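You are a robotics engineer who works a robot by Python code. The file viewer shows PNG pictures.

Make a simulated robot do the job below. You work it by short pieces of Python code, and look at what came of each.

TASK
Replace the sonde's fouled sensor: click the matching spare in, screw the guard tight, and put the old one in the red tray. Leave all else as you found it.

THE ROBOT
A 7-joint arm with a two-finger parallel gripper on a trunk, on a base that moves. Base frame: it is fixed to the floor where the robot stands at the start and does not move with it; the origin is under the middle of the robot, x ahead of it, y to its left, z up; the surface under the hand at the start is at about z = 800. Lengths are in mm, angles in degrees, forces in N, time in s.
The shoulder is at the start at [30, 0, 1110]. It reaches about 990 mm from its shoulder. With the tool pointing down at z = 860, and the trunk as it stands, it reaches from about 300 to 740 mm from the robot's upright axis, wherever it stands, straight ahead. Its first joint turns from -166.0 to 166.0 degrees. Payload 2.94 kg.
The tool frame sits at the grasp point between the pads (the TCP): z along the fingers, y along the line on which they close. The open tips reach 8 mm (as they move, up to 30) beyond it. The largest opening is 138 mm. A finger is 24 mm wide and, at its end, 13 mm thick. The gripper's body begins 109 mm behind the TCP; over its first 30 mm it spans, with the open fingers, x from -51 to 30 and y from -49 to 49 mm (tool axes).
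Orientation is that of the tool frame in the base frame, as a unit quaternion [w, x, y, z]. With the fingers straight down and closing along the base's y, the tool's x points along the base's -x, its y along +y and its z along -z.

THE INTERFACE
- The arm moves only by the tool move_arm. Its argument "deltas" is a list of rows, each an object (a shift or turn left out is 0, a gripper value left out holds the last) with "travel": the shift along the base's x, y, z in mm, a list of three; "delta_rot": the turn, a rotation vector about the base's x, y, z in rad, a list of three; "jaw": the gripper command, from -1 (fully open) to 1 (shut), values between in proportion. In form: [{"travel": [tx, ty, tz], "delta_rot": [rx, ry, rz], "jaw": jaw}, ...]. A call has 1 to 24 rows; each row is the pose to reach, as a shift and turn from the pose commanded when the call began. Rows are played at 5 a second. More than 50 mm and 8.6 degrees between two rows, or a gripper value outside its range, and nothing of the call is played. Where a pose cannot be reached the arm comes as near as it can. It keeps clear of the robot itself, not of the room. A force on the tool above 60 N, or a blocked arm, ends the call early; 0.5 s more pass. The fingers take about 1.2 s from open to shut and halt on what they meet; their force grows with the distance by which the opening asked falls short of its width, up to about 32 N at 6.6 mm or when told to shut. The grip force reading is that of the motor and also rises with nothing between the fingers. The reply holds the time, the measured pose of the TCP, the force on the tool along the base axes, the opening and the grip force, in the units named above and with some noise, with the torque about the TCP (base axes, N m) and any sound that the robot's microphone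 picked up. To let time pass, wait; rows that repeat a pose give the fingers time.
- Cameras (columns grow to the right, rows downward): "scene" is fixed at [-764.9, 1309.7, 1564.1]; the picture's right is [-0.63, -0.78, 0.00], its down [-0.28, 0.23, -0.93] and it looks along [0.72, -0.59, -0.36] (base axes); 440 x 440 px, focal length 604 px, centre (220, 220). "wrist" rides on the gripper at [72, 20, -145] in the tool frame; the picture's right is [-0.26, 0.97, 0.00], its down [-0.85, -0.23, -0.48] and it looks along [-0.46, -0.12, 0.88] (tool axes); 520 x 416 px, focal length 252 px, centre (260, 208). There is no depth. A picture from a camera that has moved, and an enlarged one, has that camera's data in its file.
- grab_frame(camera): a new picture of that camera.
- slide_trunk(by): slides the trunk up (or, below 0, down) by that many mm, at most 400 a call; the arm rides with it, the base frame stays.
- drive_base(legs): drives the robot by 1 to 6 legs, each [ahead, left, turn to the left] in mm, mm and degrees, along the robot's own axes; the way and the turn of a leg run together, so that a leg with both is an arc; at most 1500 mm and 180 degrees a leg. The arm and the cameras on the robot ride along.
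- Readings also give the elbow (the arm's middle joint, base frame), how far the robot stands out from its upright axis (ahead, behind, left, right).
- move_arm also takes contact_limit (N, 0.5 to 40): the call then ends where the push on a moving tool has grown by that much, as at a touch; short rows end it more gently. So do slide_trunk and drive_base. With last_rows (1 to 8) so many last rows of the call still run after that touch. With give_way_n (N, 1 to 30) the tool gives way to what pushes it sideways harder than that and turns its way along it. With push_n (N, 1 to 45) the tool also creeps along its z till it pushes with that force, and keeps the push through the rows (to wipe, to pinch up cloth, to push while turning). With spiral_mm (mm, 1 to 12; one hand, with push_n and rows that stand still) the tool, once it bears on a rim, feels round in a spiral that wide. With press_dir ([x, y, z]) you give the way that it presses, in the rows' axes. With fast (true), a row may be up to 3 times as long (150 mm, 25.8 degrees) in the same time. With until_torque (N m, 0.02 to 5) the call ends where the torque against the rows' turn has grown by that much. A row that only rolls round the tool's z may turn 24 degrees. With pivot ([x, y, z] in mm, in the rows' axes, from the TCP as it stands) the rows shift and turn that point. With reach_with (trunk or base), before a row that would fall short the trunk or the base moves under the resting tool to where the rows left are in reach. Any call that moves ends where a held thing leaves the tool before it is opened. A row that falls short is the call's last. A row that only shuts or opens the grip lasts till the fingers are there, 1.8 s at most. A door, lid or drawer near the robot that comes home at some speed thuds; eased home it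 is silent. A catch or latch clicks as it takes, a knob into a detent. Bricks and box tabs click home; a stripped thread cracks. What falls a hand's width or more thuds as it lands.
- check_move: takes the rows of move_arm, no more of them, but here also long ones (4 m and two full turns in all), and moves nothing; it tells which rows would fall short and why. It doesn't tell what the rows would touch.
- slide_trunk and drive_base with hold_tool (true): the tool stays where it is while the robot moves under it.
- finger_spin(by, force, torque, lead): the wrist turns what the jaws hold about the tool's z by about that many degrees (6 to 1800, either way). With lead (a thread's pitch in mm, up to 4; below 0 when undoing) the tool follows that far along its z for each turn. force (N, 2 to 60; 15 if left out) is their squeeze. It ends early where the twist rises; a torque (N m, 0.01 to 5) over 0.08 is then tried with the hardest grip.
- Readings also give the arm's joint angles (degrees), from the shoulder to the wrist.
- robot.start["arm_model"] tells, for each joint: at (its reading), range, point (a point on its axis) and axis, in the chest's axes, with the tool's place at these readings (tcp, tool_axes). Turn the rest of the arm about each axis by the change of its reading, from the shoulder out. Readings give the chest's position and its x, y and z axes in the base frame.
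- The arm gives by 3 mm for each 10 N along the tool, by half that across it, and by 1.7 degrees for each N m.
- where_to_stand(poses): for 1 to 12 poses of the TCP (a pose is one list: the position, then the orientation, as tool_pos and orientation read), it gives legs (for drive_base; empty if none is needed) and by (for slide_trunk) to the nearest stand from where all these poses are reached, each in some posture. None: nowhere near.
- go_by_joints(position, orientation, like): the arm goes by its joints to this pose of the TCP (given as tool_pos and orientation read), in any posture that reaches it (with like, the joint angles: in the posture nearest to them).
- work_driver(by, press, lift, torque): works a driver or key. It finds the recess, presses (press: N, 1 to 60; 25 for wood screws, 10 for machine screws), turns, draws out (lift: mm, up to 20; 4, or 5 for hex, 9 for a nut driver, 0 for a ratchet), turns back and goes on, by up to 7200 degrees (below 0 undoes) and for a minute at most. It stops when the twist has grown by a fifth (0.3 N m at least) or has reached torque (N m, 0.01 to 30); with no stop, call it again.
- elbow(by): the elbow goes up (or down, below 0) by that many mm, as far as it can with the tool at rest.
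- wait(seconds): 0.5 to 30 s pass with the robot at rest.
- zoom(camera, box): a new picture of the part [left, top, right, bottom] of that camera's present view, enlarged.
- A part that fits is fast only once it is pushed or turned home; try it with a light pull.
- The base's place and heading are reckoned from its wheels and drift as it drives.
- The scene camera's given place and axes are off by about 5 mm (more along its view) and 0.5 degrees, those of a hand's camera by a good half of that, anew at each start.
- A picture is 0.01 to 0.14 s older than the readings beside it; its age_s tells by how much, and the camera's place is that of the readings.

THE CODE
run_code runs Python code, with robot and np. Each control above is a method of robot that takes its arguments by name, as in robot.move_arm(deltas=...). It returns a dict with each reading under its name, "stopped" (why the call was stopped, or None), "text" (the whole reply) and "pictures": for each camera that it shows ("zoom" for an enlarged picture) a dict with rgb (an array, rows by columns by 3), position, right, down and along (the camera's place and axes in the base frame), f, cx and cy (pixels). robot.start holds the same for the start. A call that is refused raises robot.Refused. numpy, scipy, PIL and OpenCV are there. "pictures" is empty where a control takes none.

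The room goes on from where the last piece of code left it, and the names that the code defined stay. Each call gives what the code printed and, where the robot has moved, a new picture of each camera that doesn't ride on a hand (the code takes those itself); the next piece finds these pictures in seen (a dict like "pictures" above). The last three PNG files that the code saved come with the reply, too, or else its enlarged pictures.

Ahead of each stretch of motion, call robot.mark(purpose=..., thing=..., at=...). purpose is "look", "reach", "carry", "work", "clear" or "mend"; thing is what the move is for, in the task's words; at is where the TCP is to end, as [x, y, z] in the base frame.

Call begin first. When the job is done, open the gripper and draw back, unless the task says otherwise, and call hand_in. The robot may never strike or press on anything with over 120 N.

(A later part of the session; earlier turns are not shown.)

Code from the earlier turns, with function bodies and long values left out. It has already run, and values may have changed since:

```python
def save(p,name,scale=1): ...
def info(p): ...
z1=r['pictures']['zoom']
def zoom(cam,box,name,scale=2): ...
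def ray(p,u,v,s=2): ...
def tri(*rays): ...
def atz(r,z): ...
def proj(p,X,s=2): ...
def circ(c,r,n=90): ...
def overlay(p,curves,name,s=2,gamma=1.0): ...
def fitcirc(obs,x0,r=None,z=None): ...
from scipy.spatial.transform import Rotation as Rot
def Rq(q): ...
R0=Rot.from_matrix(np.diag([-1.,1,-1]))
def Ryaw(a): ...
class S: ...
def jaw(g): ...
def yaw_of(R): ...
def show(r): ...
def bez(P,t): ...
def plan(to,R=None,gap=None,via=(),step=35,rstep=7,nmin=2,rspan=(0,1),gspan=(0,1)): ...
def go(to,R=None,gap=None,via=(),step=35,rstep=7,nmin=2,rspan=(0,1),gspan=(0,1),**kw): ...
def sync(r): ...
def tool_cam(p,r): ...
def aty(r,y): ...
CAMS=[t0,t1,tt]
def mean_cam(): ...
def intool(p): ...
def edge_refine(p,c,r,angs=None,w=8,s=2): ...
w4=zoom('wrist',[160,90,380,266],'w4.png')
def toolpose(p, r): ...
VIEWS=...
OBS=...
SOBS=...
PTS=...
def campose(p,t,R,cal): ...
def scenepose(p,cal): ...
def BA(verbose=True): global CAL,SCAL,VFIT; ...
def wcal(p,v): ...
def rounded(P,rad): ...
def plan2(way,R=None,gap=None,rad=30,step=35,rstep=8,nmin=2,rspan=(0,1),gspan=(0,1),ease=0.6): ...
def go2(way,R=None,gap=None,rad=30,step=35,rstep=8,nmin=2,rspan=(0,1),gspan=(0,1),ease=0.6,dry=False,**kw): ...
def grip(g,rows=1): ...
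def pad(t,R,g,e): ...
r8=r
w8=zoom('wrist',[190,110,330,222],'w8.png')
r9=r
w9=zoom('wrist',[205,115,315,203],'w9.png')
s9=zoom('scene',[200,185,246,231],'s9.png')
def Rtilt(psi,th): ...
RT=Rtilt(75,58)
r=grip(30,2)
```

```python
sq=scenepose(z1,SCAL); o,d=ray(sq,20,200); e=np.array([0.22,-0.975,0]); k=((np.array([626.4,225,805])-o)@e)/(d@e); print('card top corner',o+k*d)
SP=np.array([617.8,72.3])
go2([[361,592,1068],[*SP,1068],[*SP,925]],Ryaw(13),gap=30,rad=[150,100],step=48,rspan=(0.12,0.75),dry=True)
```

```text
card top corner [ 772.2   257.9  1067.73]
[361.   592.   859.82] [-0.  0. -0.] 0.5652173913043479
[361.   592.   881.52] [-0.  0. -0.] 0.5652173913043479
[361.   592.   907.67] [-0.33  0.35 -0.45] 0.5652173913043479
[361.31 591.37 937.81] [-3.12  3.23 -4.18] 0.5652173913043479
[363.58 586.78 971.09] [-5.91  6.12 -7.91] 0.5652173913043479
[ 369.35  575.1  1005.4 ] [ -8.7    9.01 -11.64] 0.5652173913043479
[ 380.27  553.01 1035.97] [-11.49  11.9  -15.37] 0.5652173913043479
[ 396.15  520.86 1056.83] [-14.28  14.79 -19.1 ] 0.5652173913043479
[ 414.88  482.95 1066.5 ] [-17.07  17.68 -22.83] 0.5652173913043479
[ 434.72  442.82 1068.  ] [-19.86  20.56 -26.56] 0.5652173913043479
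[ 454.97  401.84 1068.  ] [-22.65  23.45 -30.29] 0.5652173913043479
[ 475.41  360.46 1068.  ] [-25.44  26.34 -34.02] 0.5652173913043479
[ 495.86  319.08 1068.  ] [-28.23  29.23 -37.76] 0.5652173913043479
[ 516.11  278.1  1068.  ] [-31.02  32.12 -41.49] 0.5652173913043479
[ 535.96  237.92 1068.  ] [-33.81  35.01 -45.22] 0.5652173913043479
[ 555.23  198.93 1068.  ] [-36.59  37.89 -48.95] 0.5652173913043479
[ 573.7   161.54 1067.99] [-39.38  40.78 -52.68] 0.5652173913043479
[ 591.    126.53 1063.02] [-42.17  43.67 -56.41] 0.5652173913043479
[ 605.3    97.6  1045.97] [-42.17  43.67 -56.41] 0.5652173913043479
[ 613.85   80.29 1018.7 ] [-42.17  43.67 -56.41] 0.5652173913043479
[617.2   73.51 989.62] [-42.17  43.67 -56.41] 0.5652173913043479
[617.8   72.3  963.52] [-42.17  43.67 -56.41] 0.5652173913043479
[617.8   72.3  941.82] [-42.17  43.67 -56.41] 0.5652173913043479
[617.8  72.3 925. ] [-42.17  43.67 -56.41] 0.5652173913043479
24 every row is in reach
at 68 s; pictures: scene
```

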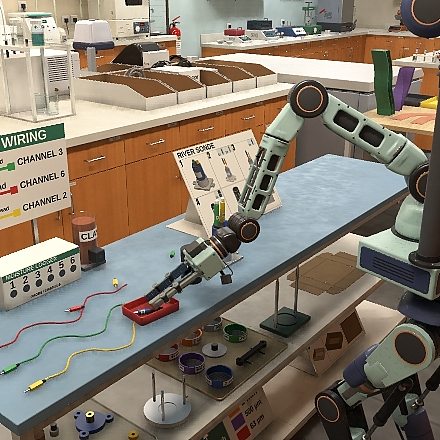

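```python
robot.mark(purpose='reach',thing='matching spare (pH)',at=[617.8,72.3,880])
r=go2([[361,592,1068],[*SP,1068],[*SP,925]],Ryaw(13),rad=[150,100],step=48,rspan=(0.12,0.75)); r12=r
w12=zoom('wrist',[190,120,350,248],'w12.png'); CAMS.append(tool_cam(w12,r12)); print(toolpose(w12,r12)[0])
w12f=robot.grab_frame(camera='wrist')['pictures']['wrist']; save(w12f,'w12f.png',2)
s12=zoom('scene',[222,185,272,235],'s12.png')
```

```text
t 73.4 pos [618.1, 74.3, 925.4] ypr [13.1   0.34 -0.04] F [-0.5, -0.6, 0.1] T [0.01, -0.02, 0.0] gap 29.7 gf 0.1 stopped None
joint angles: [1.8, 44.8, 14.6, 76.4, -11.8, 60.5, 1.4]
joints allow a turn about the tool's z of: [210.0, -200.0]
[617.69  73.64 925.36]
at 73 s; pictures: scene, w12.png, w12f.png, s12.png
```

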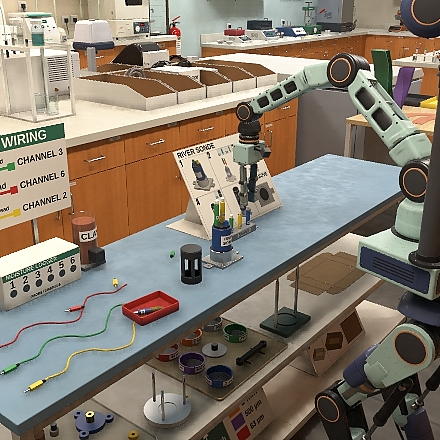

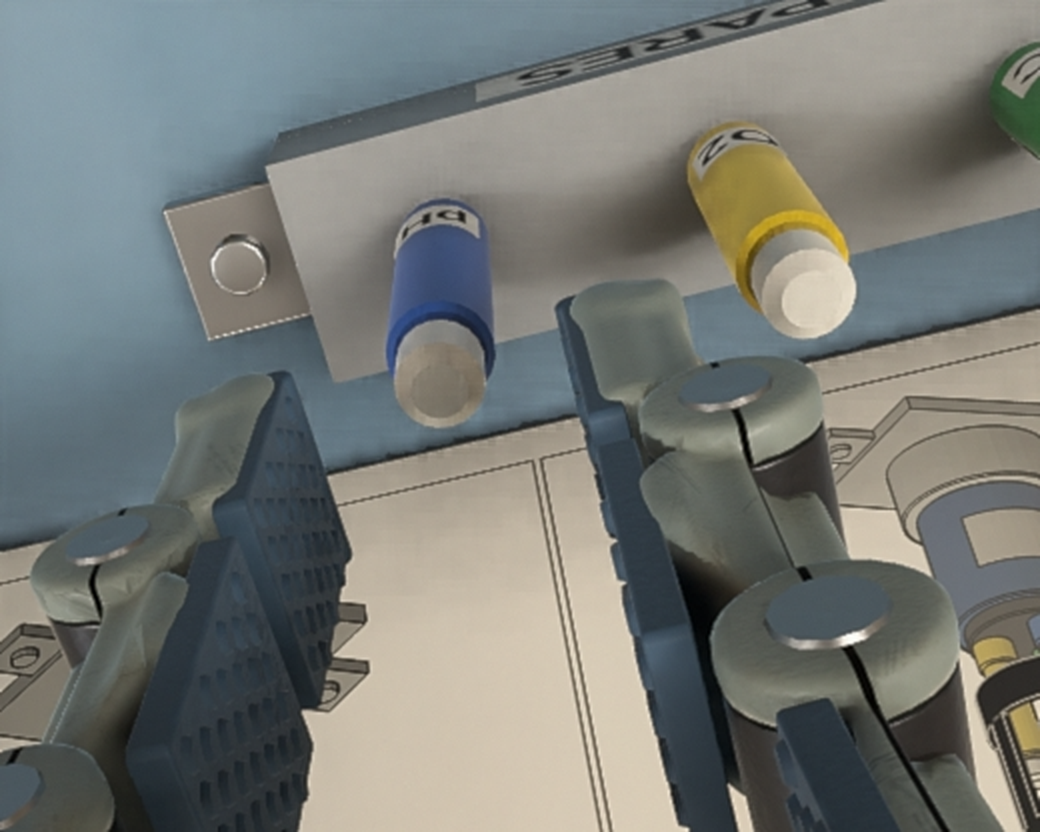

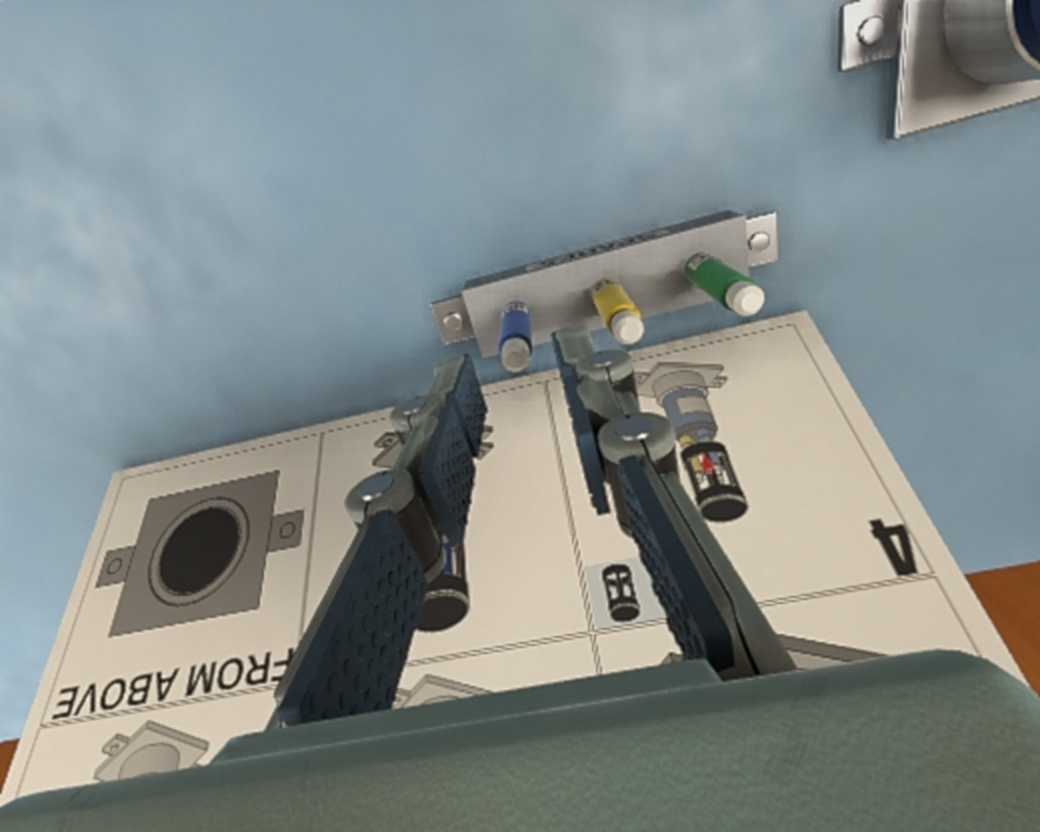

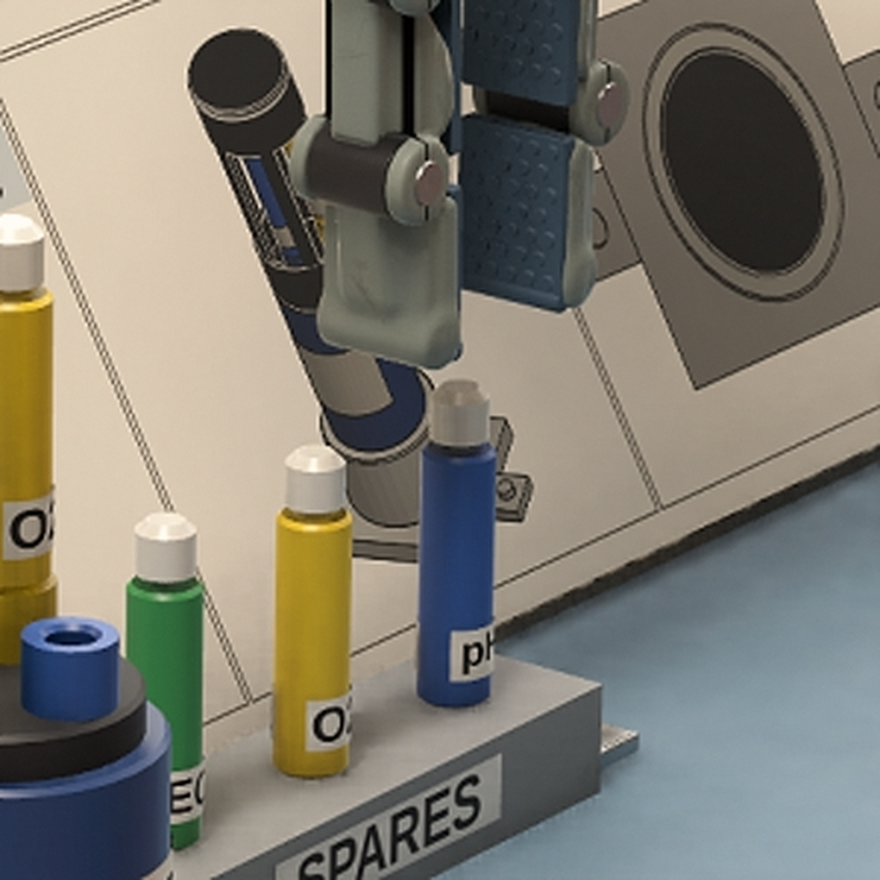

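```python
VIEWS['v12']=toolpose(w12,r12)
OBS.append(('v12',w12,{'rb2':(239,266),'sb':(440,391),'sy':(812,301)}))
OBS.append(('v12',w12f,{'rb':(759,241),'sg':(748,300),'b-':(871,29),'c4':(896,137)}))
BA()
print(atz(ray(wcal(w12,'v12'),440,391),PTS['sb'][2]))
```

```text
cal [-2.59  1.38  0.17  0.12  0.38  0.03] [0.56 0.6  2.42 0.1  0.09 0.1 ] scal [ 4.43 -1.8   0.81 -0.16  0.2   0.02] rms 0.5291271892435572 1.8769917130515144
b+ [479.35 344.92 810.49] [0.26 0.25 2.5 ]
b- [506.6  224.16 810.48] [0.29 0.29 2.5 ]
c1 [439.71 322.6  810.51] [0.27 0.25 2.49]
c2 [461.35 227.25 810.49] [0.27 0.28 2.49]
c3 [525.12 341.92 810.51] [0.3  0.28 2.49]
c4 [546.7  246.41 810.52] [0.33 0.33 2.49]
rb [590.43 193.93 808.89] [0.4  0.38 2.58]
rb2 [625.36  37.98 808.89] [0.59 0.53 2.58]
sb [617.94  72.32 886.9 ] [0.49 0.49 2.51]
sy [608.21 116.15 886.9 ] [0.42 0.42 2.51]
sg [598.29 159.64 886.89] [0.38 0.38 2.51]
tb [478.2  281.67 994.84] [0.53 0.41 2.42]
ty [503.52 273.46 994.08] [0.64 0.49 2.41]
tg [497.62 299.47 994.08] [0.6  0.47 2.41]
port [477.7  281.34 931.4 ] [0.42 0.36 2.44]
v0 [ 425.46  136.5  1160.01] [-0.16  0.08 -0.17 -0.    0.06  0.04]
v1 [ 494.68  284.03 1054.14] [ 0.64 -0.05  0.26 -0.01 -0.12  0.  ]
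v2 [ 492.71  285.22 1004.16] [ 0.25  0.11  0.03  0.02 -0.04 -0.01]
v3 [ 494.26  285.08 1003.34] [-0.49 -0.16  0.02 -0.02  0.06 -0.01]
v4 [ 493.26  284.   1016.84] [ 0.36  0.18  0.35  0.01 -0.06  0.01]
v5 [444.2  429.45 915.12] [-0.49  0.29  0.08  0.02  0.03 -0.03]
v7 [ 477.96  281.13 1035.87] [ 0.1  -0.24 -0.37  0.03  0.02  0.04]
v8 [478.52 281.55 987.05] [-0.31  0.01 -0.28 -0.06 -0.   -0.01]
v9 [ 478.31  281.33 1021.53] [ 0.13 -0.17 -0.07 -0.05 -0.   -0.  ]
v12 [617.63  73.59 925.5 ] [-0.05 -0.05  0.14  0.02  0.   -0.03]
centre [492.98 284.54 810.49] [493.22 284.55 810.51]
[617.94  72.36 886.9 ]
at 73 s; pictures: none, as the robot has not moved
```

```python
r=go([617.9,71.8,880],gap=25,step=15,contact_limit=6); r13=r
w13=zoom('wrist',[190,110,330,222],'w13.png'); CAMS.append(tool_cam(w13,r13)); print(toolpose(w13,r13)[0])
```

```text
t 75.6 pos [620.3, 72.4, 880.3] ypr [13.1   0.23 -0.03] F [-0.1, 0.2, 0.1] T [0.01, -0.03, 0.01] gap 26.5 gf 0.0 stopped None
joint angles: [1.4, 48.6, 13.7, 77.6, -12.4, 55.6, 1.8]
joints allow a turn about the tool's z of: [210.0, -200.0]
[620.04  72.86 880.19]
at 76 s; pictures: scene, w13.png
```

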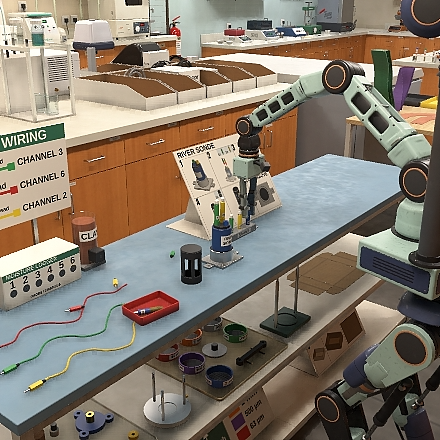

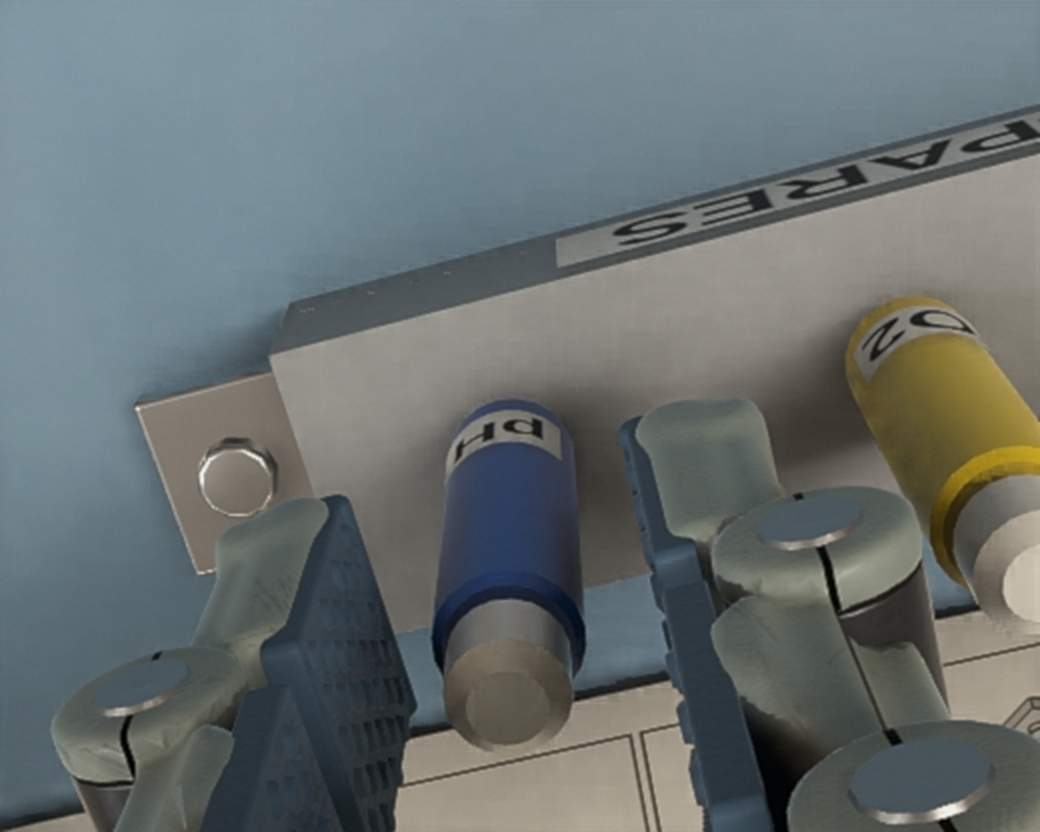

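```python
d=[-2.3,-0.6,0]
r=robot.move_arm(deltas=[{'travel':d},{'travel':d,'jaw':jaw(20)},{'travel':d,'jaw':1}]); show(r); S.pos=S.pos+d; S.gap=0; r14=r
w14=zoom('wrist',[190,110,330,222],'w14.png'); CAMS.append(tool_cam(w14,r14)); print(toolpose(w14,r14)[0])
s14=zoom('scene',[222,185,272,235],'s14.png')
```

```text
t 76.6 pos [615.9, 70.5, 879.8] ypr [13.1   0.21 -0.14] F [-0.2, 0.8, -0.4] T [0.0, 0.0, 0.0] gap 13.9 gf 32.2 stopped None
mean force: [0.16, 0.49, 0.02]
joint angles: [1.6, 48.1, 13.7, 78.6, -12.4, 55.0, 1.8]
joints allow a turn about the tool's z of: [210.0, -200.0]
[615.77  71.35 879.78]
at 77 s; pictures: scene, w14.png, s14.png
```

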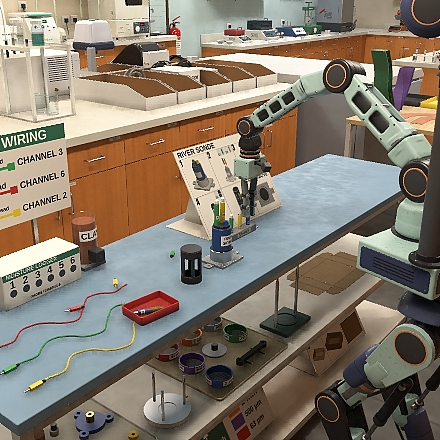

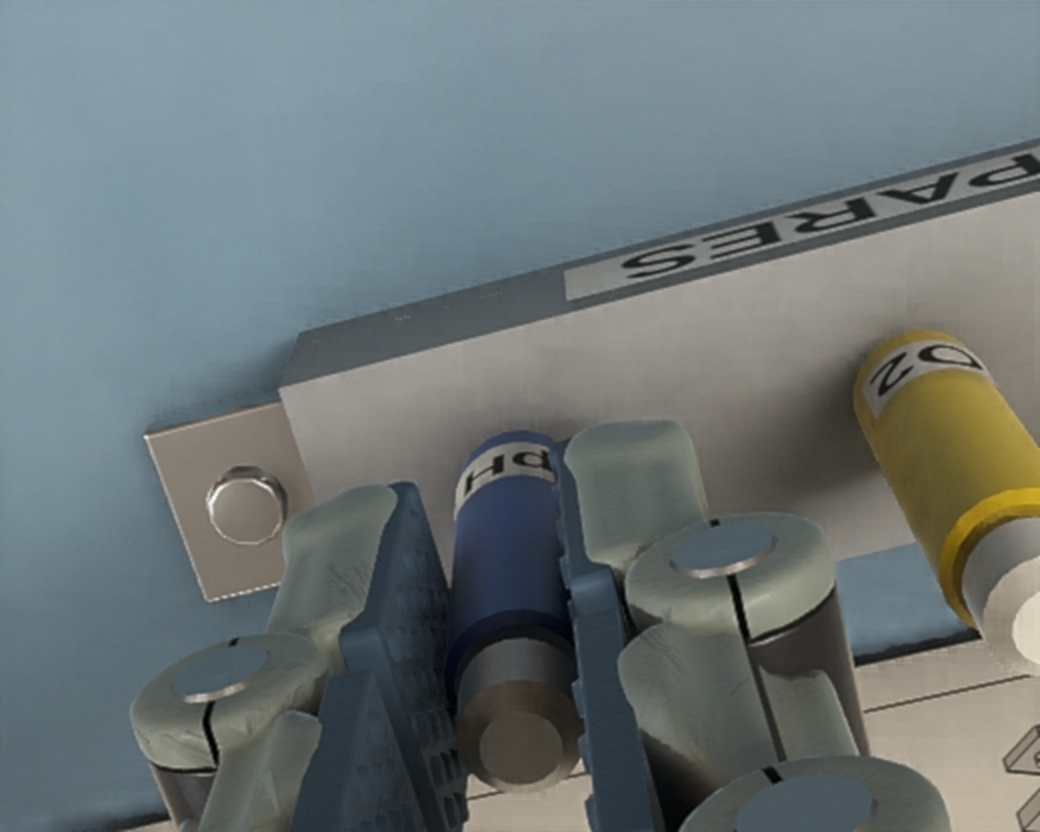

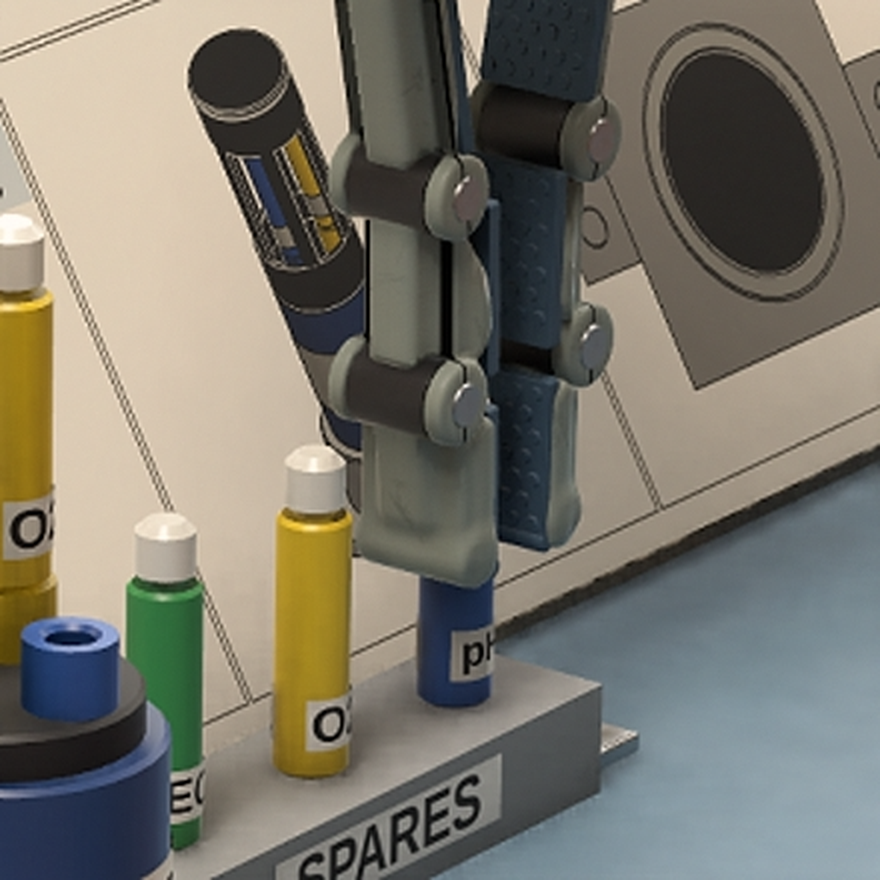

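```python
PT=np.array([475.7,280.9])
robot.mark(purpose='carry',thing='matching spare (pH)',at=[475.7,280.9,1007])
r=go2([[S.pos[0]+0.3,S.pos[1],1090],[*PT,1090],[*PT,1007]],rad=[165,40],step=32,ease=0.85); r15=r
w15=zoom('wrist',[205,115,315,203],'w15.png'); CAMS.append(tool_cam(w15,r15)); print(toolpose(w15,r15)[0])
w15b=zoom('wrist',[190,110,330,222],'w15b.png')
s15=zoom('scene',[200,185,246,231],'s15.png')
```

```text
t 81.3 pos [476.5, 280.0, 1005.9] ypr [13.1   0.21 -0.14] F [-0.2, -0.7, -1.1] T [-0.02, -0.01, -0.01] gap 13.9 gf 31.8 stopped None
joint angles: [-17.2, 29.8, 20.7, 89.3, -11.2, 63.1, 27.4]
joints allow a turn about the tool's z of: [160.0, -230.0]
[ 476.49  280.4  1006.04]
at 81 s; pictures: scene, w15.png, w15b.png, s15.png
```

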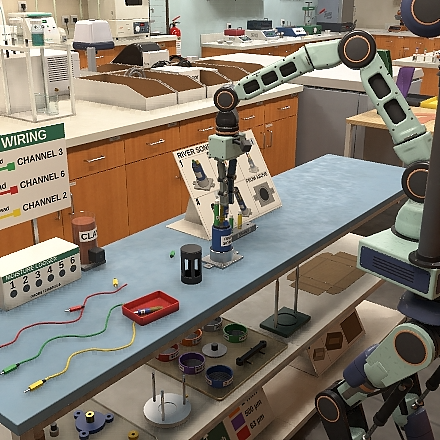

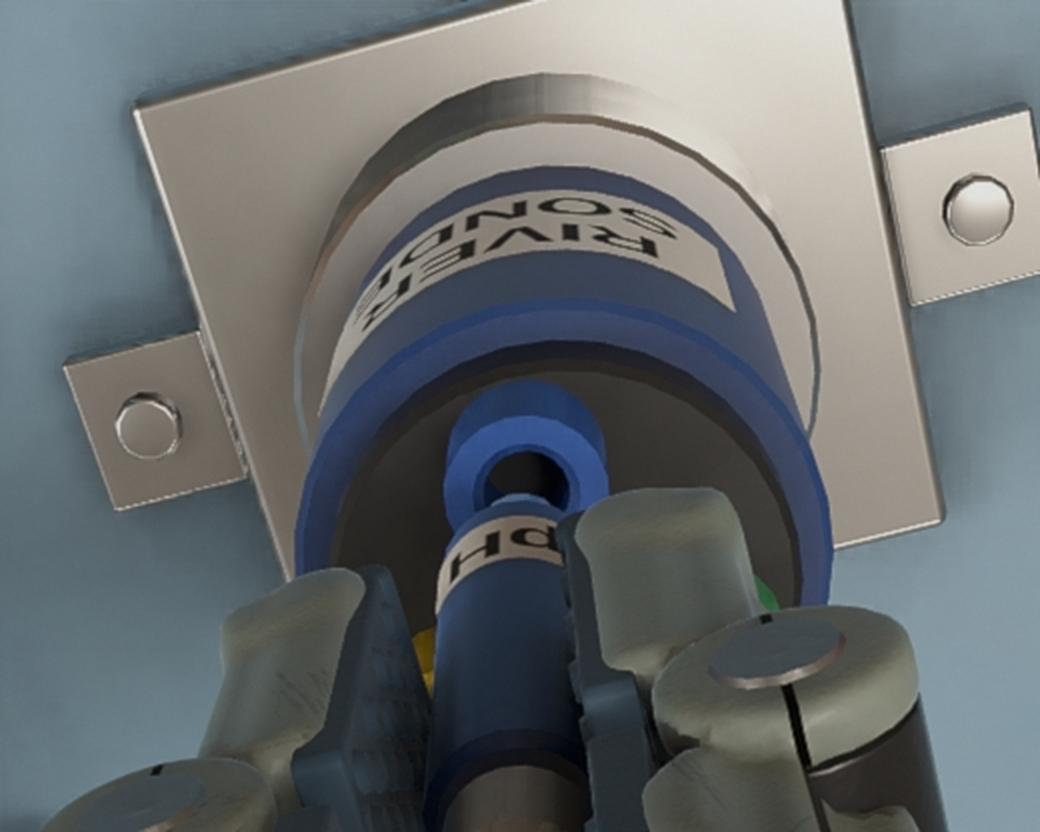

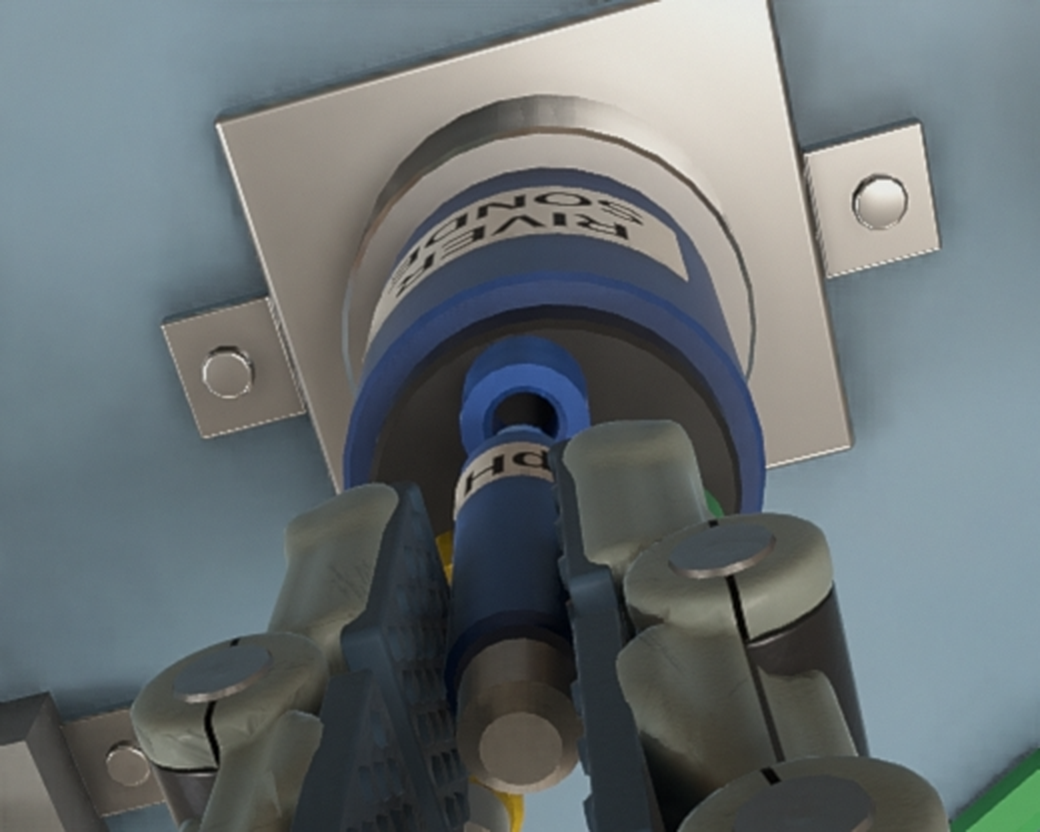

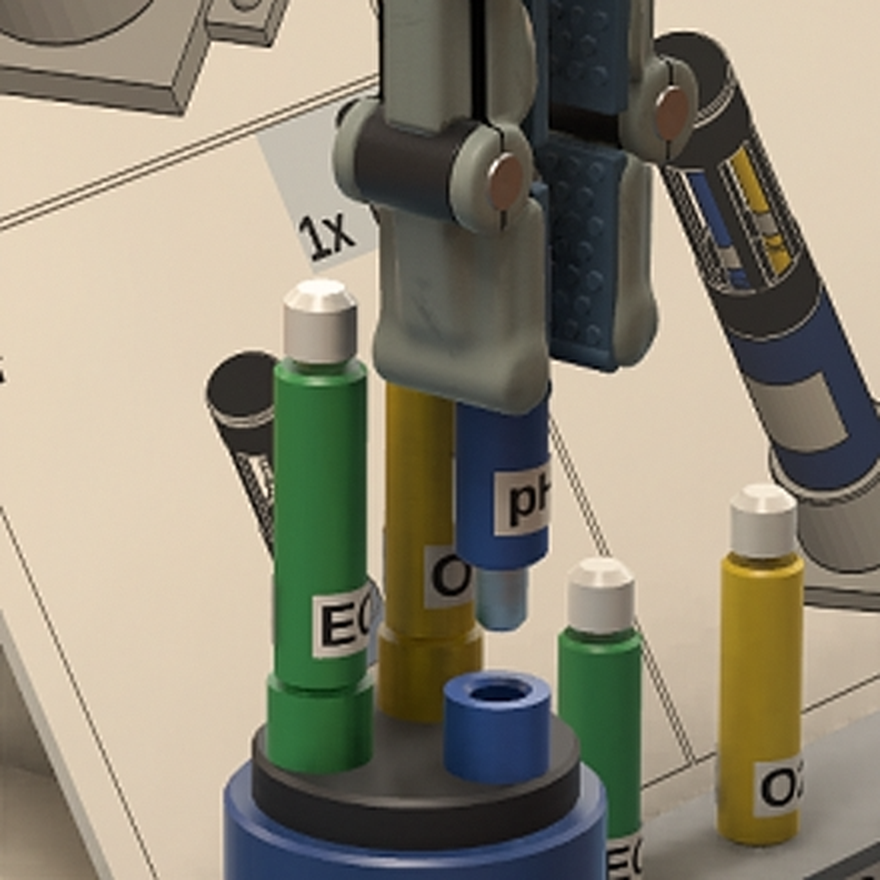

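```python
robot.mark(purpose='work',thing='matching spare (pH)',at=[475.7,281.4,985.7])
r=go2([[PT[0],PT[1]+0.5,1003],[PT[0],PT[1]+0.5,984]],rad=2,step=3,contact_limit=8); r16=r
w16=zoom('wrist',[205,115,315,203],'w16.png'); print(toolpose(w16,r16)[0])
s16=zoom('scene',[200,185,246,231],'s16.png')
```

```text
t 84.2 pos [476.7, 280.2, 986.4] ypr [13.09  0.33 -0.15] F [-1.1, -1.8, -0.3] T [-0.07, 0.01, 0.0] gap 13.9 gf 31.7 stopped stopped in row 10: the force on the tool changed by as much as was asked; the commanded pose now lies on the row's line, as far along as the tool got
joint angles: [-17.7, 31.3, 20.2, 90.4, -11.8, 60.7, 27.9]
joints allow a turn about the tool's z of: [190.0, -230.0]
heard: snap
stopped in row 10: the force on the tool changed by as much as was asked; the commanded pose now lies on the row's line, as far along as the tool got
[476.11 280.96 986.6 ]
at 84 s; pictures: scene, w16.png, s16.png
```

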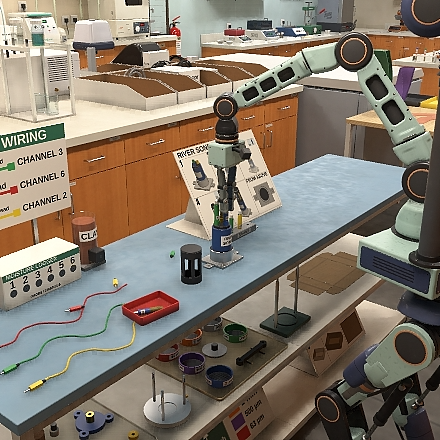

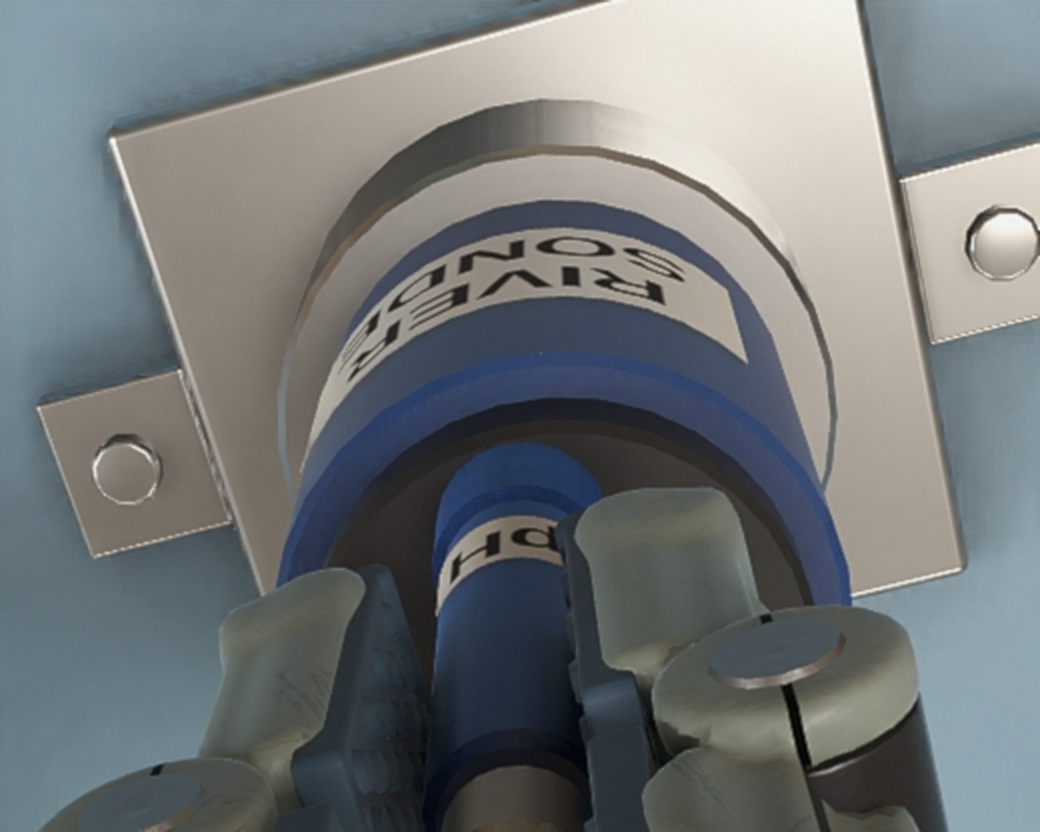

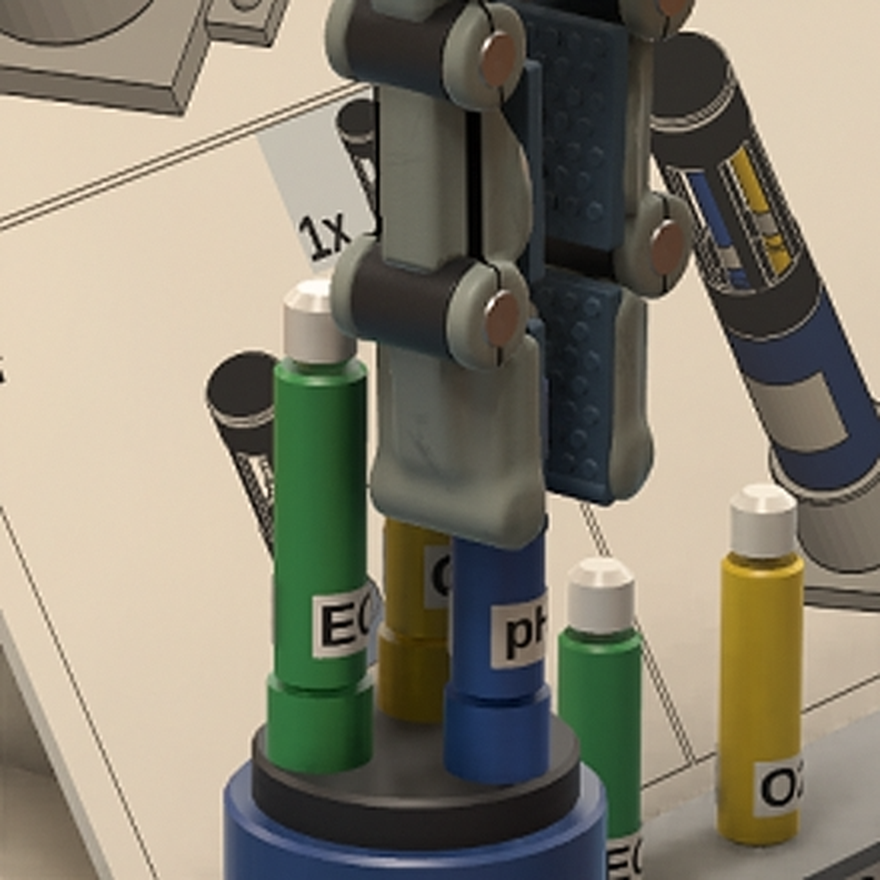

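```python
S.pos=np.array([PT[0],PT[1]+0.5,986.5]); S.R=Ryaw(13)
robot.mark(purpose='work',thing='matching spare (pH)',at=[475.7,281.4,987.5])
d=[0,0,1.4]
r=robot.move_arm(deltas=[{'travel':d}]*4); show(r); S.pos=S.pos+d
s17=zoom('scene',[200,185,246,231],'s17.png')
```

```text
t 85.0 pos [476.6, 280.2, 986.4] ypr [13.09  0.33 -0.15] F [0.2, -2.3, -1.7] T [-0.05, 0.02, 0.01] gap 13.9 gf 32.1 stopped None
mean force: [-0.46, -2.84, -1.98]
joint angles: [-17.7, 31.3, 20.2, 90.5, -11.9, 60.6, 28.0]
joints allow a turn about the tool's z of: [190.0, -230.0]
at 85 s; pictures: scene, s17.png
```

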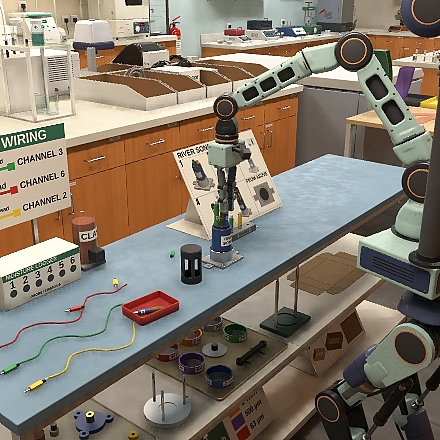

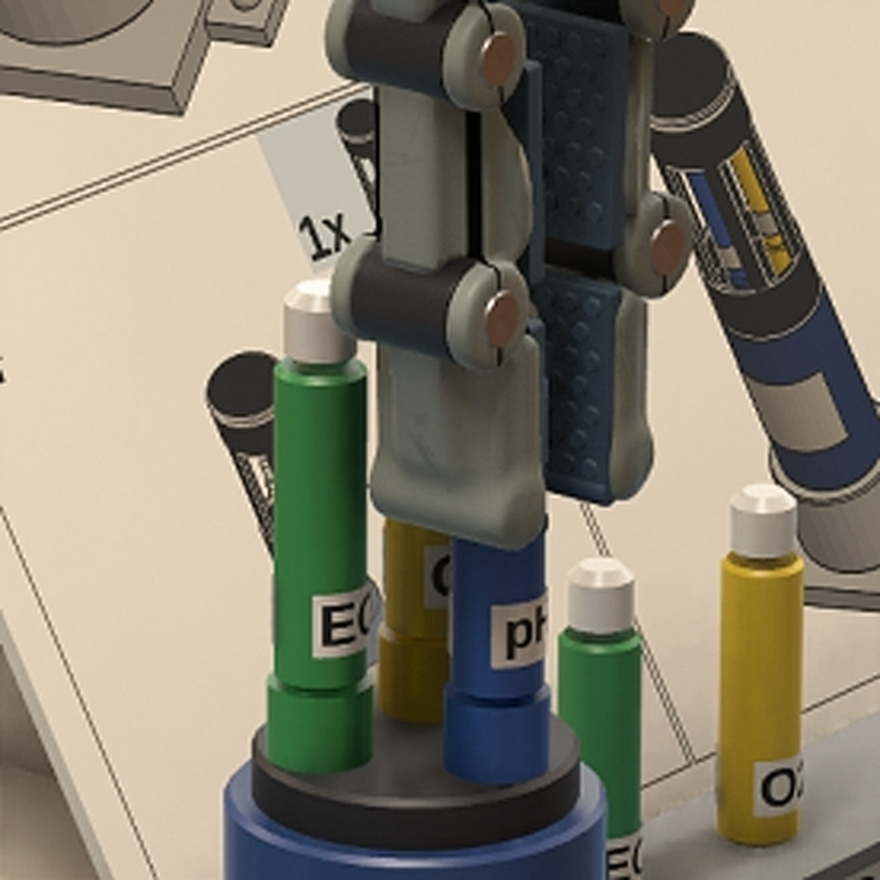

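```python
robot.mark(purpose='clear',thing='matching spare (pH)',at=[475,281.4,1040])
grip(28)
robot.mark(purpose='reach',thing='guard',at=[444.8,430,897])
r=go2([[474.5,281.2,1062],[444.8,430,1062],[444.8,430,940]],Ryaw(110),gap=78,rad=[35,90],step=32,rspan=(0.27,0.95),gspan=(0.3,0.8),ease=0.8); r18=r
w18=zoom('wrist',[170,90,350,234],'w18.png'); CAMS.append(tool_cam(w18,r18)); tp=toolpose(w18,r18); print(tp[0])
q=campose(w18,*tp,CAL); pts=edge_refine(q,[444.8,430,898],29,np.arange(-80,81,5)+110,w=20); print(fitcirc([(q,pts)],[445,430,898,29],r=29),fitcirc([(q,pts)],[445,430,898,29],z=898))
s18=zoom('scene',[165,185,265,285],'s18.png')
```

```text
t 85.6 pos [475.2, 281.8, 987.2] ypr [13.09 -0.09  0.24] F [0.1, 0.0, 0.2] T [-0.01, 0.02, 0.03] gap 27.6 gf 0.0 stopped None
mean force: [0.06, -1.43, -0.92]
joint angles: [-17.7, 31.0, 20.3, 90.8, -11.7, 60.1, 28.0]
joints allow a turn about the tool's z of: [190.0, -230.0]
t 89.7 pos [445.6, 430.9, 940.6] ypr [109.95   0.04  -0.25] F [-0.3, 0.6, -0.5] T [-0.01, 0.0, 0.0] gap 78.9 gf 0.1 stopped None
joint angles: [-24.9, 49.1, 36.9, 74.1, -29.8, 66.6, -46.0]
joints allow a turn about the tool's z of: [260.0, -140.0]
[444.71 431.12 940.51]
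(array([444.59, 431.51, 897.14,  29.  ]), np.float64(0.04996595707960417)) (array([444.61, 431.18, 898.  ,  28.87]), np.float64(0.04973685174963389))
at 90 s; pictures: scene, w18.png, s18.png
```

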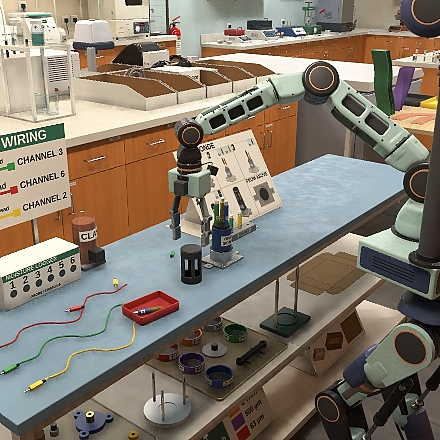

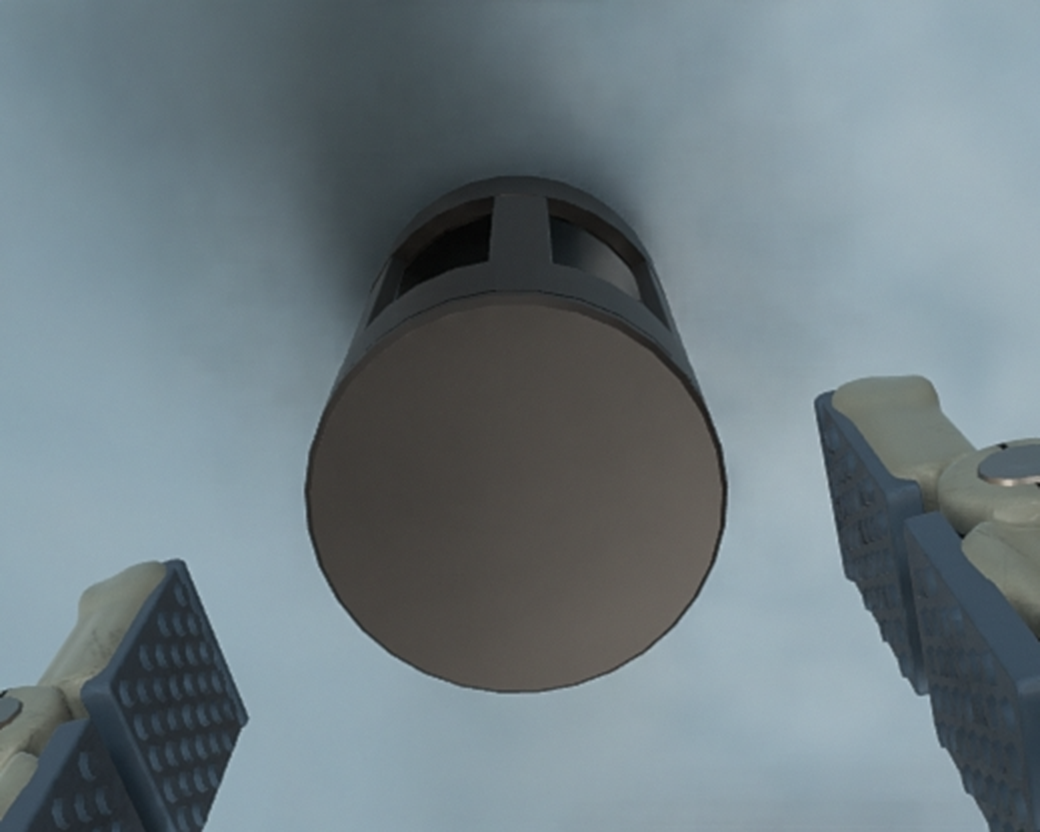

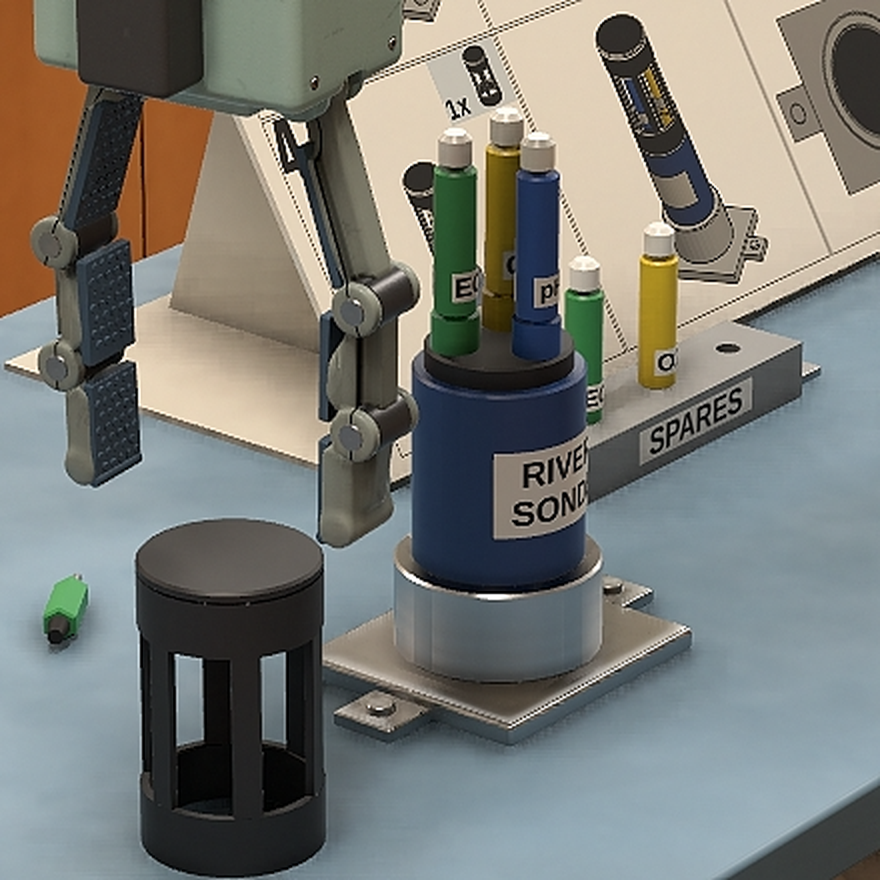

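```python
r=go([444.8,430,896],gap=68,step=18)
r=grip(49); r19=r
w19=zoom('wrist',[160,90,380,266],'w19.png'); tp=toolpose(w19,r19); print(tp[0])
I=Rot.identity()
def guard_in_tool(p):
    q=campose(p,np.zeros(3),I,CAL); pts=edge_refine(q,[0,0,-1.5],29,np.arange(110,251,5),w=16); return fitcirc([(q,pts)],[0,0,0,29],r=29)
print(guard_in_tool(w19),guard_in_tool(w4))
```

```text
t 90.8 pos [445.5, 431.1, 895.7] ypr [109.95   0.1   -0.35] F [-0.6, 0.1, -0.2] T [-0.01, 0.02, 0.0] gap 67.5 gf 0.1 stopped None
joint angles: [-24.9, 52.8, 36.6, 75.8, -32.6, 62.3, -44.2]
joints allow a turn about the tool's z of: [260.0, -140.0]
t 91.9 pos [445.5, 430.9, 895.6] ypr [109.95  -0.03  -0.16] F [-0.2, 0.4, 0.2] T [0.03, -0.02, -0.01] gap 57.4 gf 31.3 stopped None
mean force: [-0.25, -0.03, 0.34]
joint angles: [-24.7, 52.5, 36.6, 76.3, -32.6, 61.7, -44.1]
joints allow a turn about the tool's z of: [260.0, -140.0]
[444.79 430.7  895.89]
(array([-0.71, -0.21, -1.03, 29.  ]), np.float64(0.04604581443851475)) (array([-2.  , -0.41,  2.14, 29.  ]), np.float64(0.40690210835681645))
at 92 s; pictures: scene, w19.png
```

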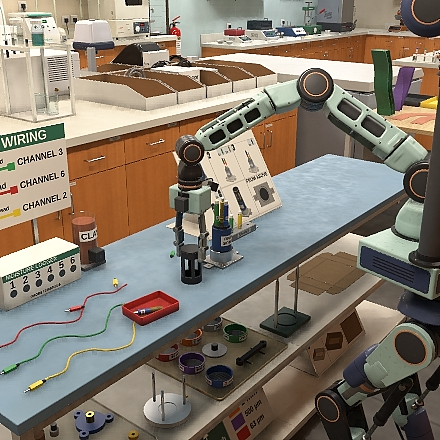

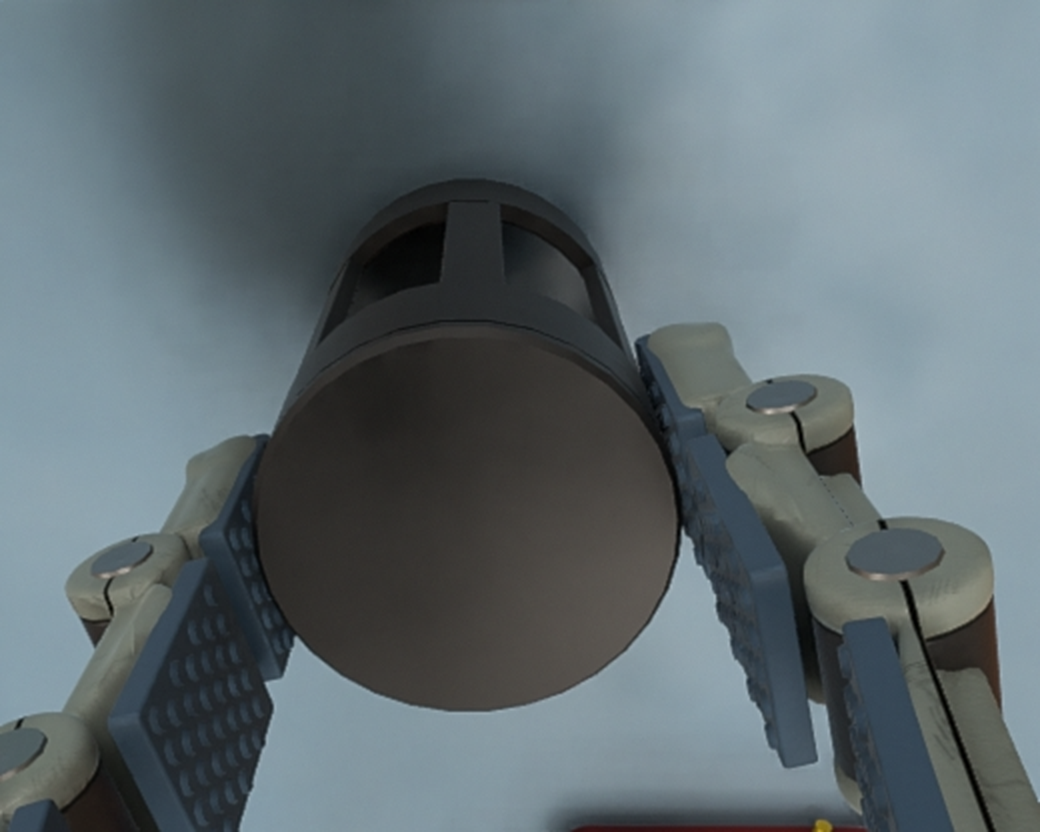

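```python
C=np.array([493.0,284.5])
robot.mark(purpose='carry',thing='guard',at=[493,284.3,1012])
r=go2([[444.8,430,1135],[493.0,284.2,1135],[493.0,284.2,1097]],rad=[85,30],step=34,ease=0.85); r20=r
w20=zoom('wrist',[180,90,340,218],'w20.png'); tp=toolpose(w20,r20); print(tp[0])
s20=zoom('scene',[187,155,257,225],'s20.png')
overlay(scenepose(s20,SCAL),[circ([*C,1004],29),circ([*C,1098],29),circ([*C,912.5],29)],'s20.png')
overlay(campose(w20,*tp,CAL),[circ([*C,1004],29),circ([*C,912.5],29)]+[PTS[k] for k in ('b+','b-','c1','c2','c3','c4')],'w20.png')
```

```text
t 95.7 pos [492.1, 283.1, 1094.8] ypr [109.95  -0.03  -0.16] F [-0.2, -0.2, -1.5] T [-0.01, 0.01, -0.01] gap 57.4 gf 31.5 stopped None
joint angles: [-4.4, 32.5, 42.6, 76.5, -21.8, 79.3, -63.6]
joints allow a turn about the tool's z of: [260.0, -130.0]
[ 491.74  283.08 1095.  ]
at 96 s; pictures: scene, s20.png, w20.png
```

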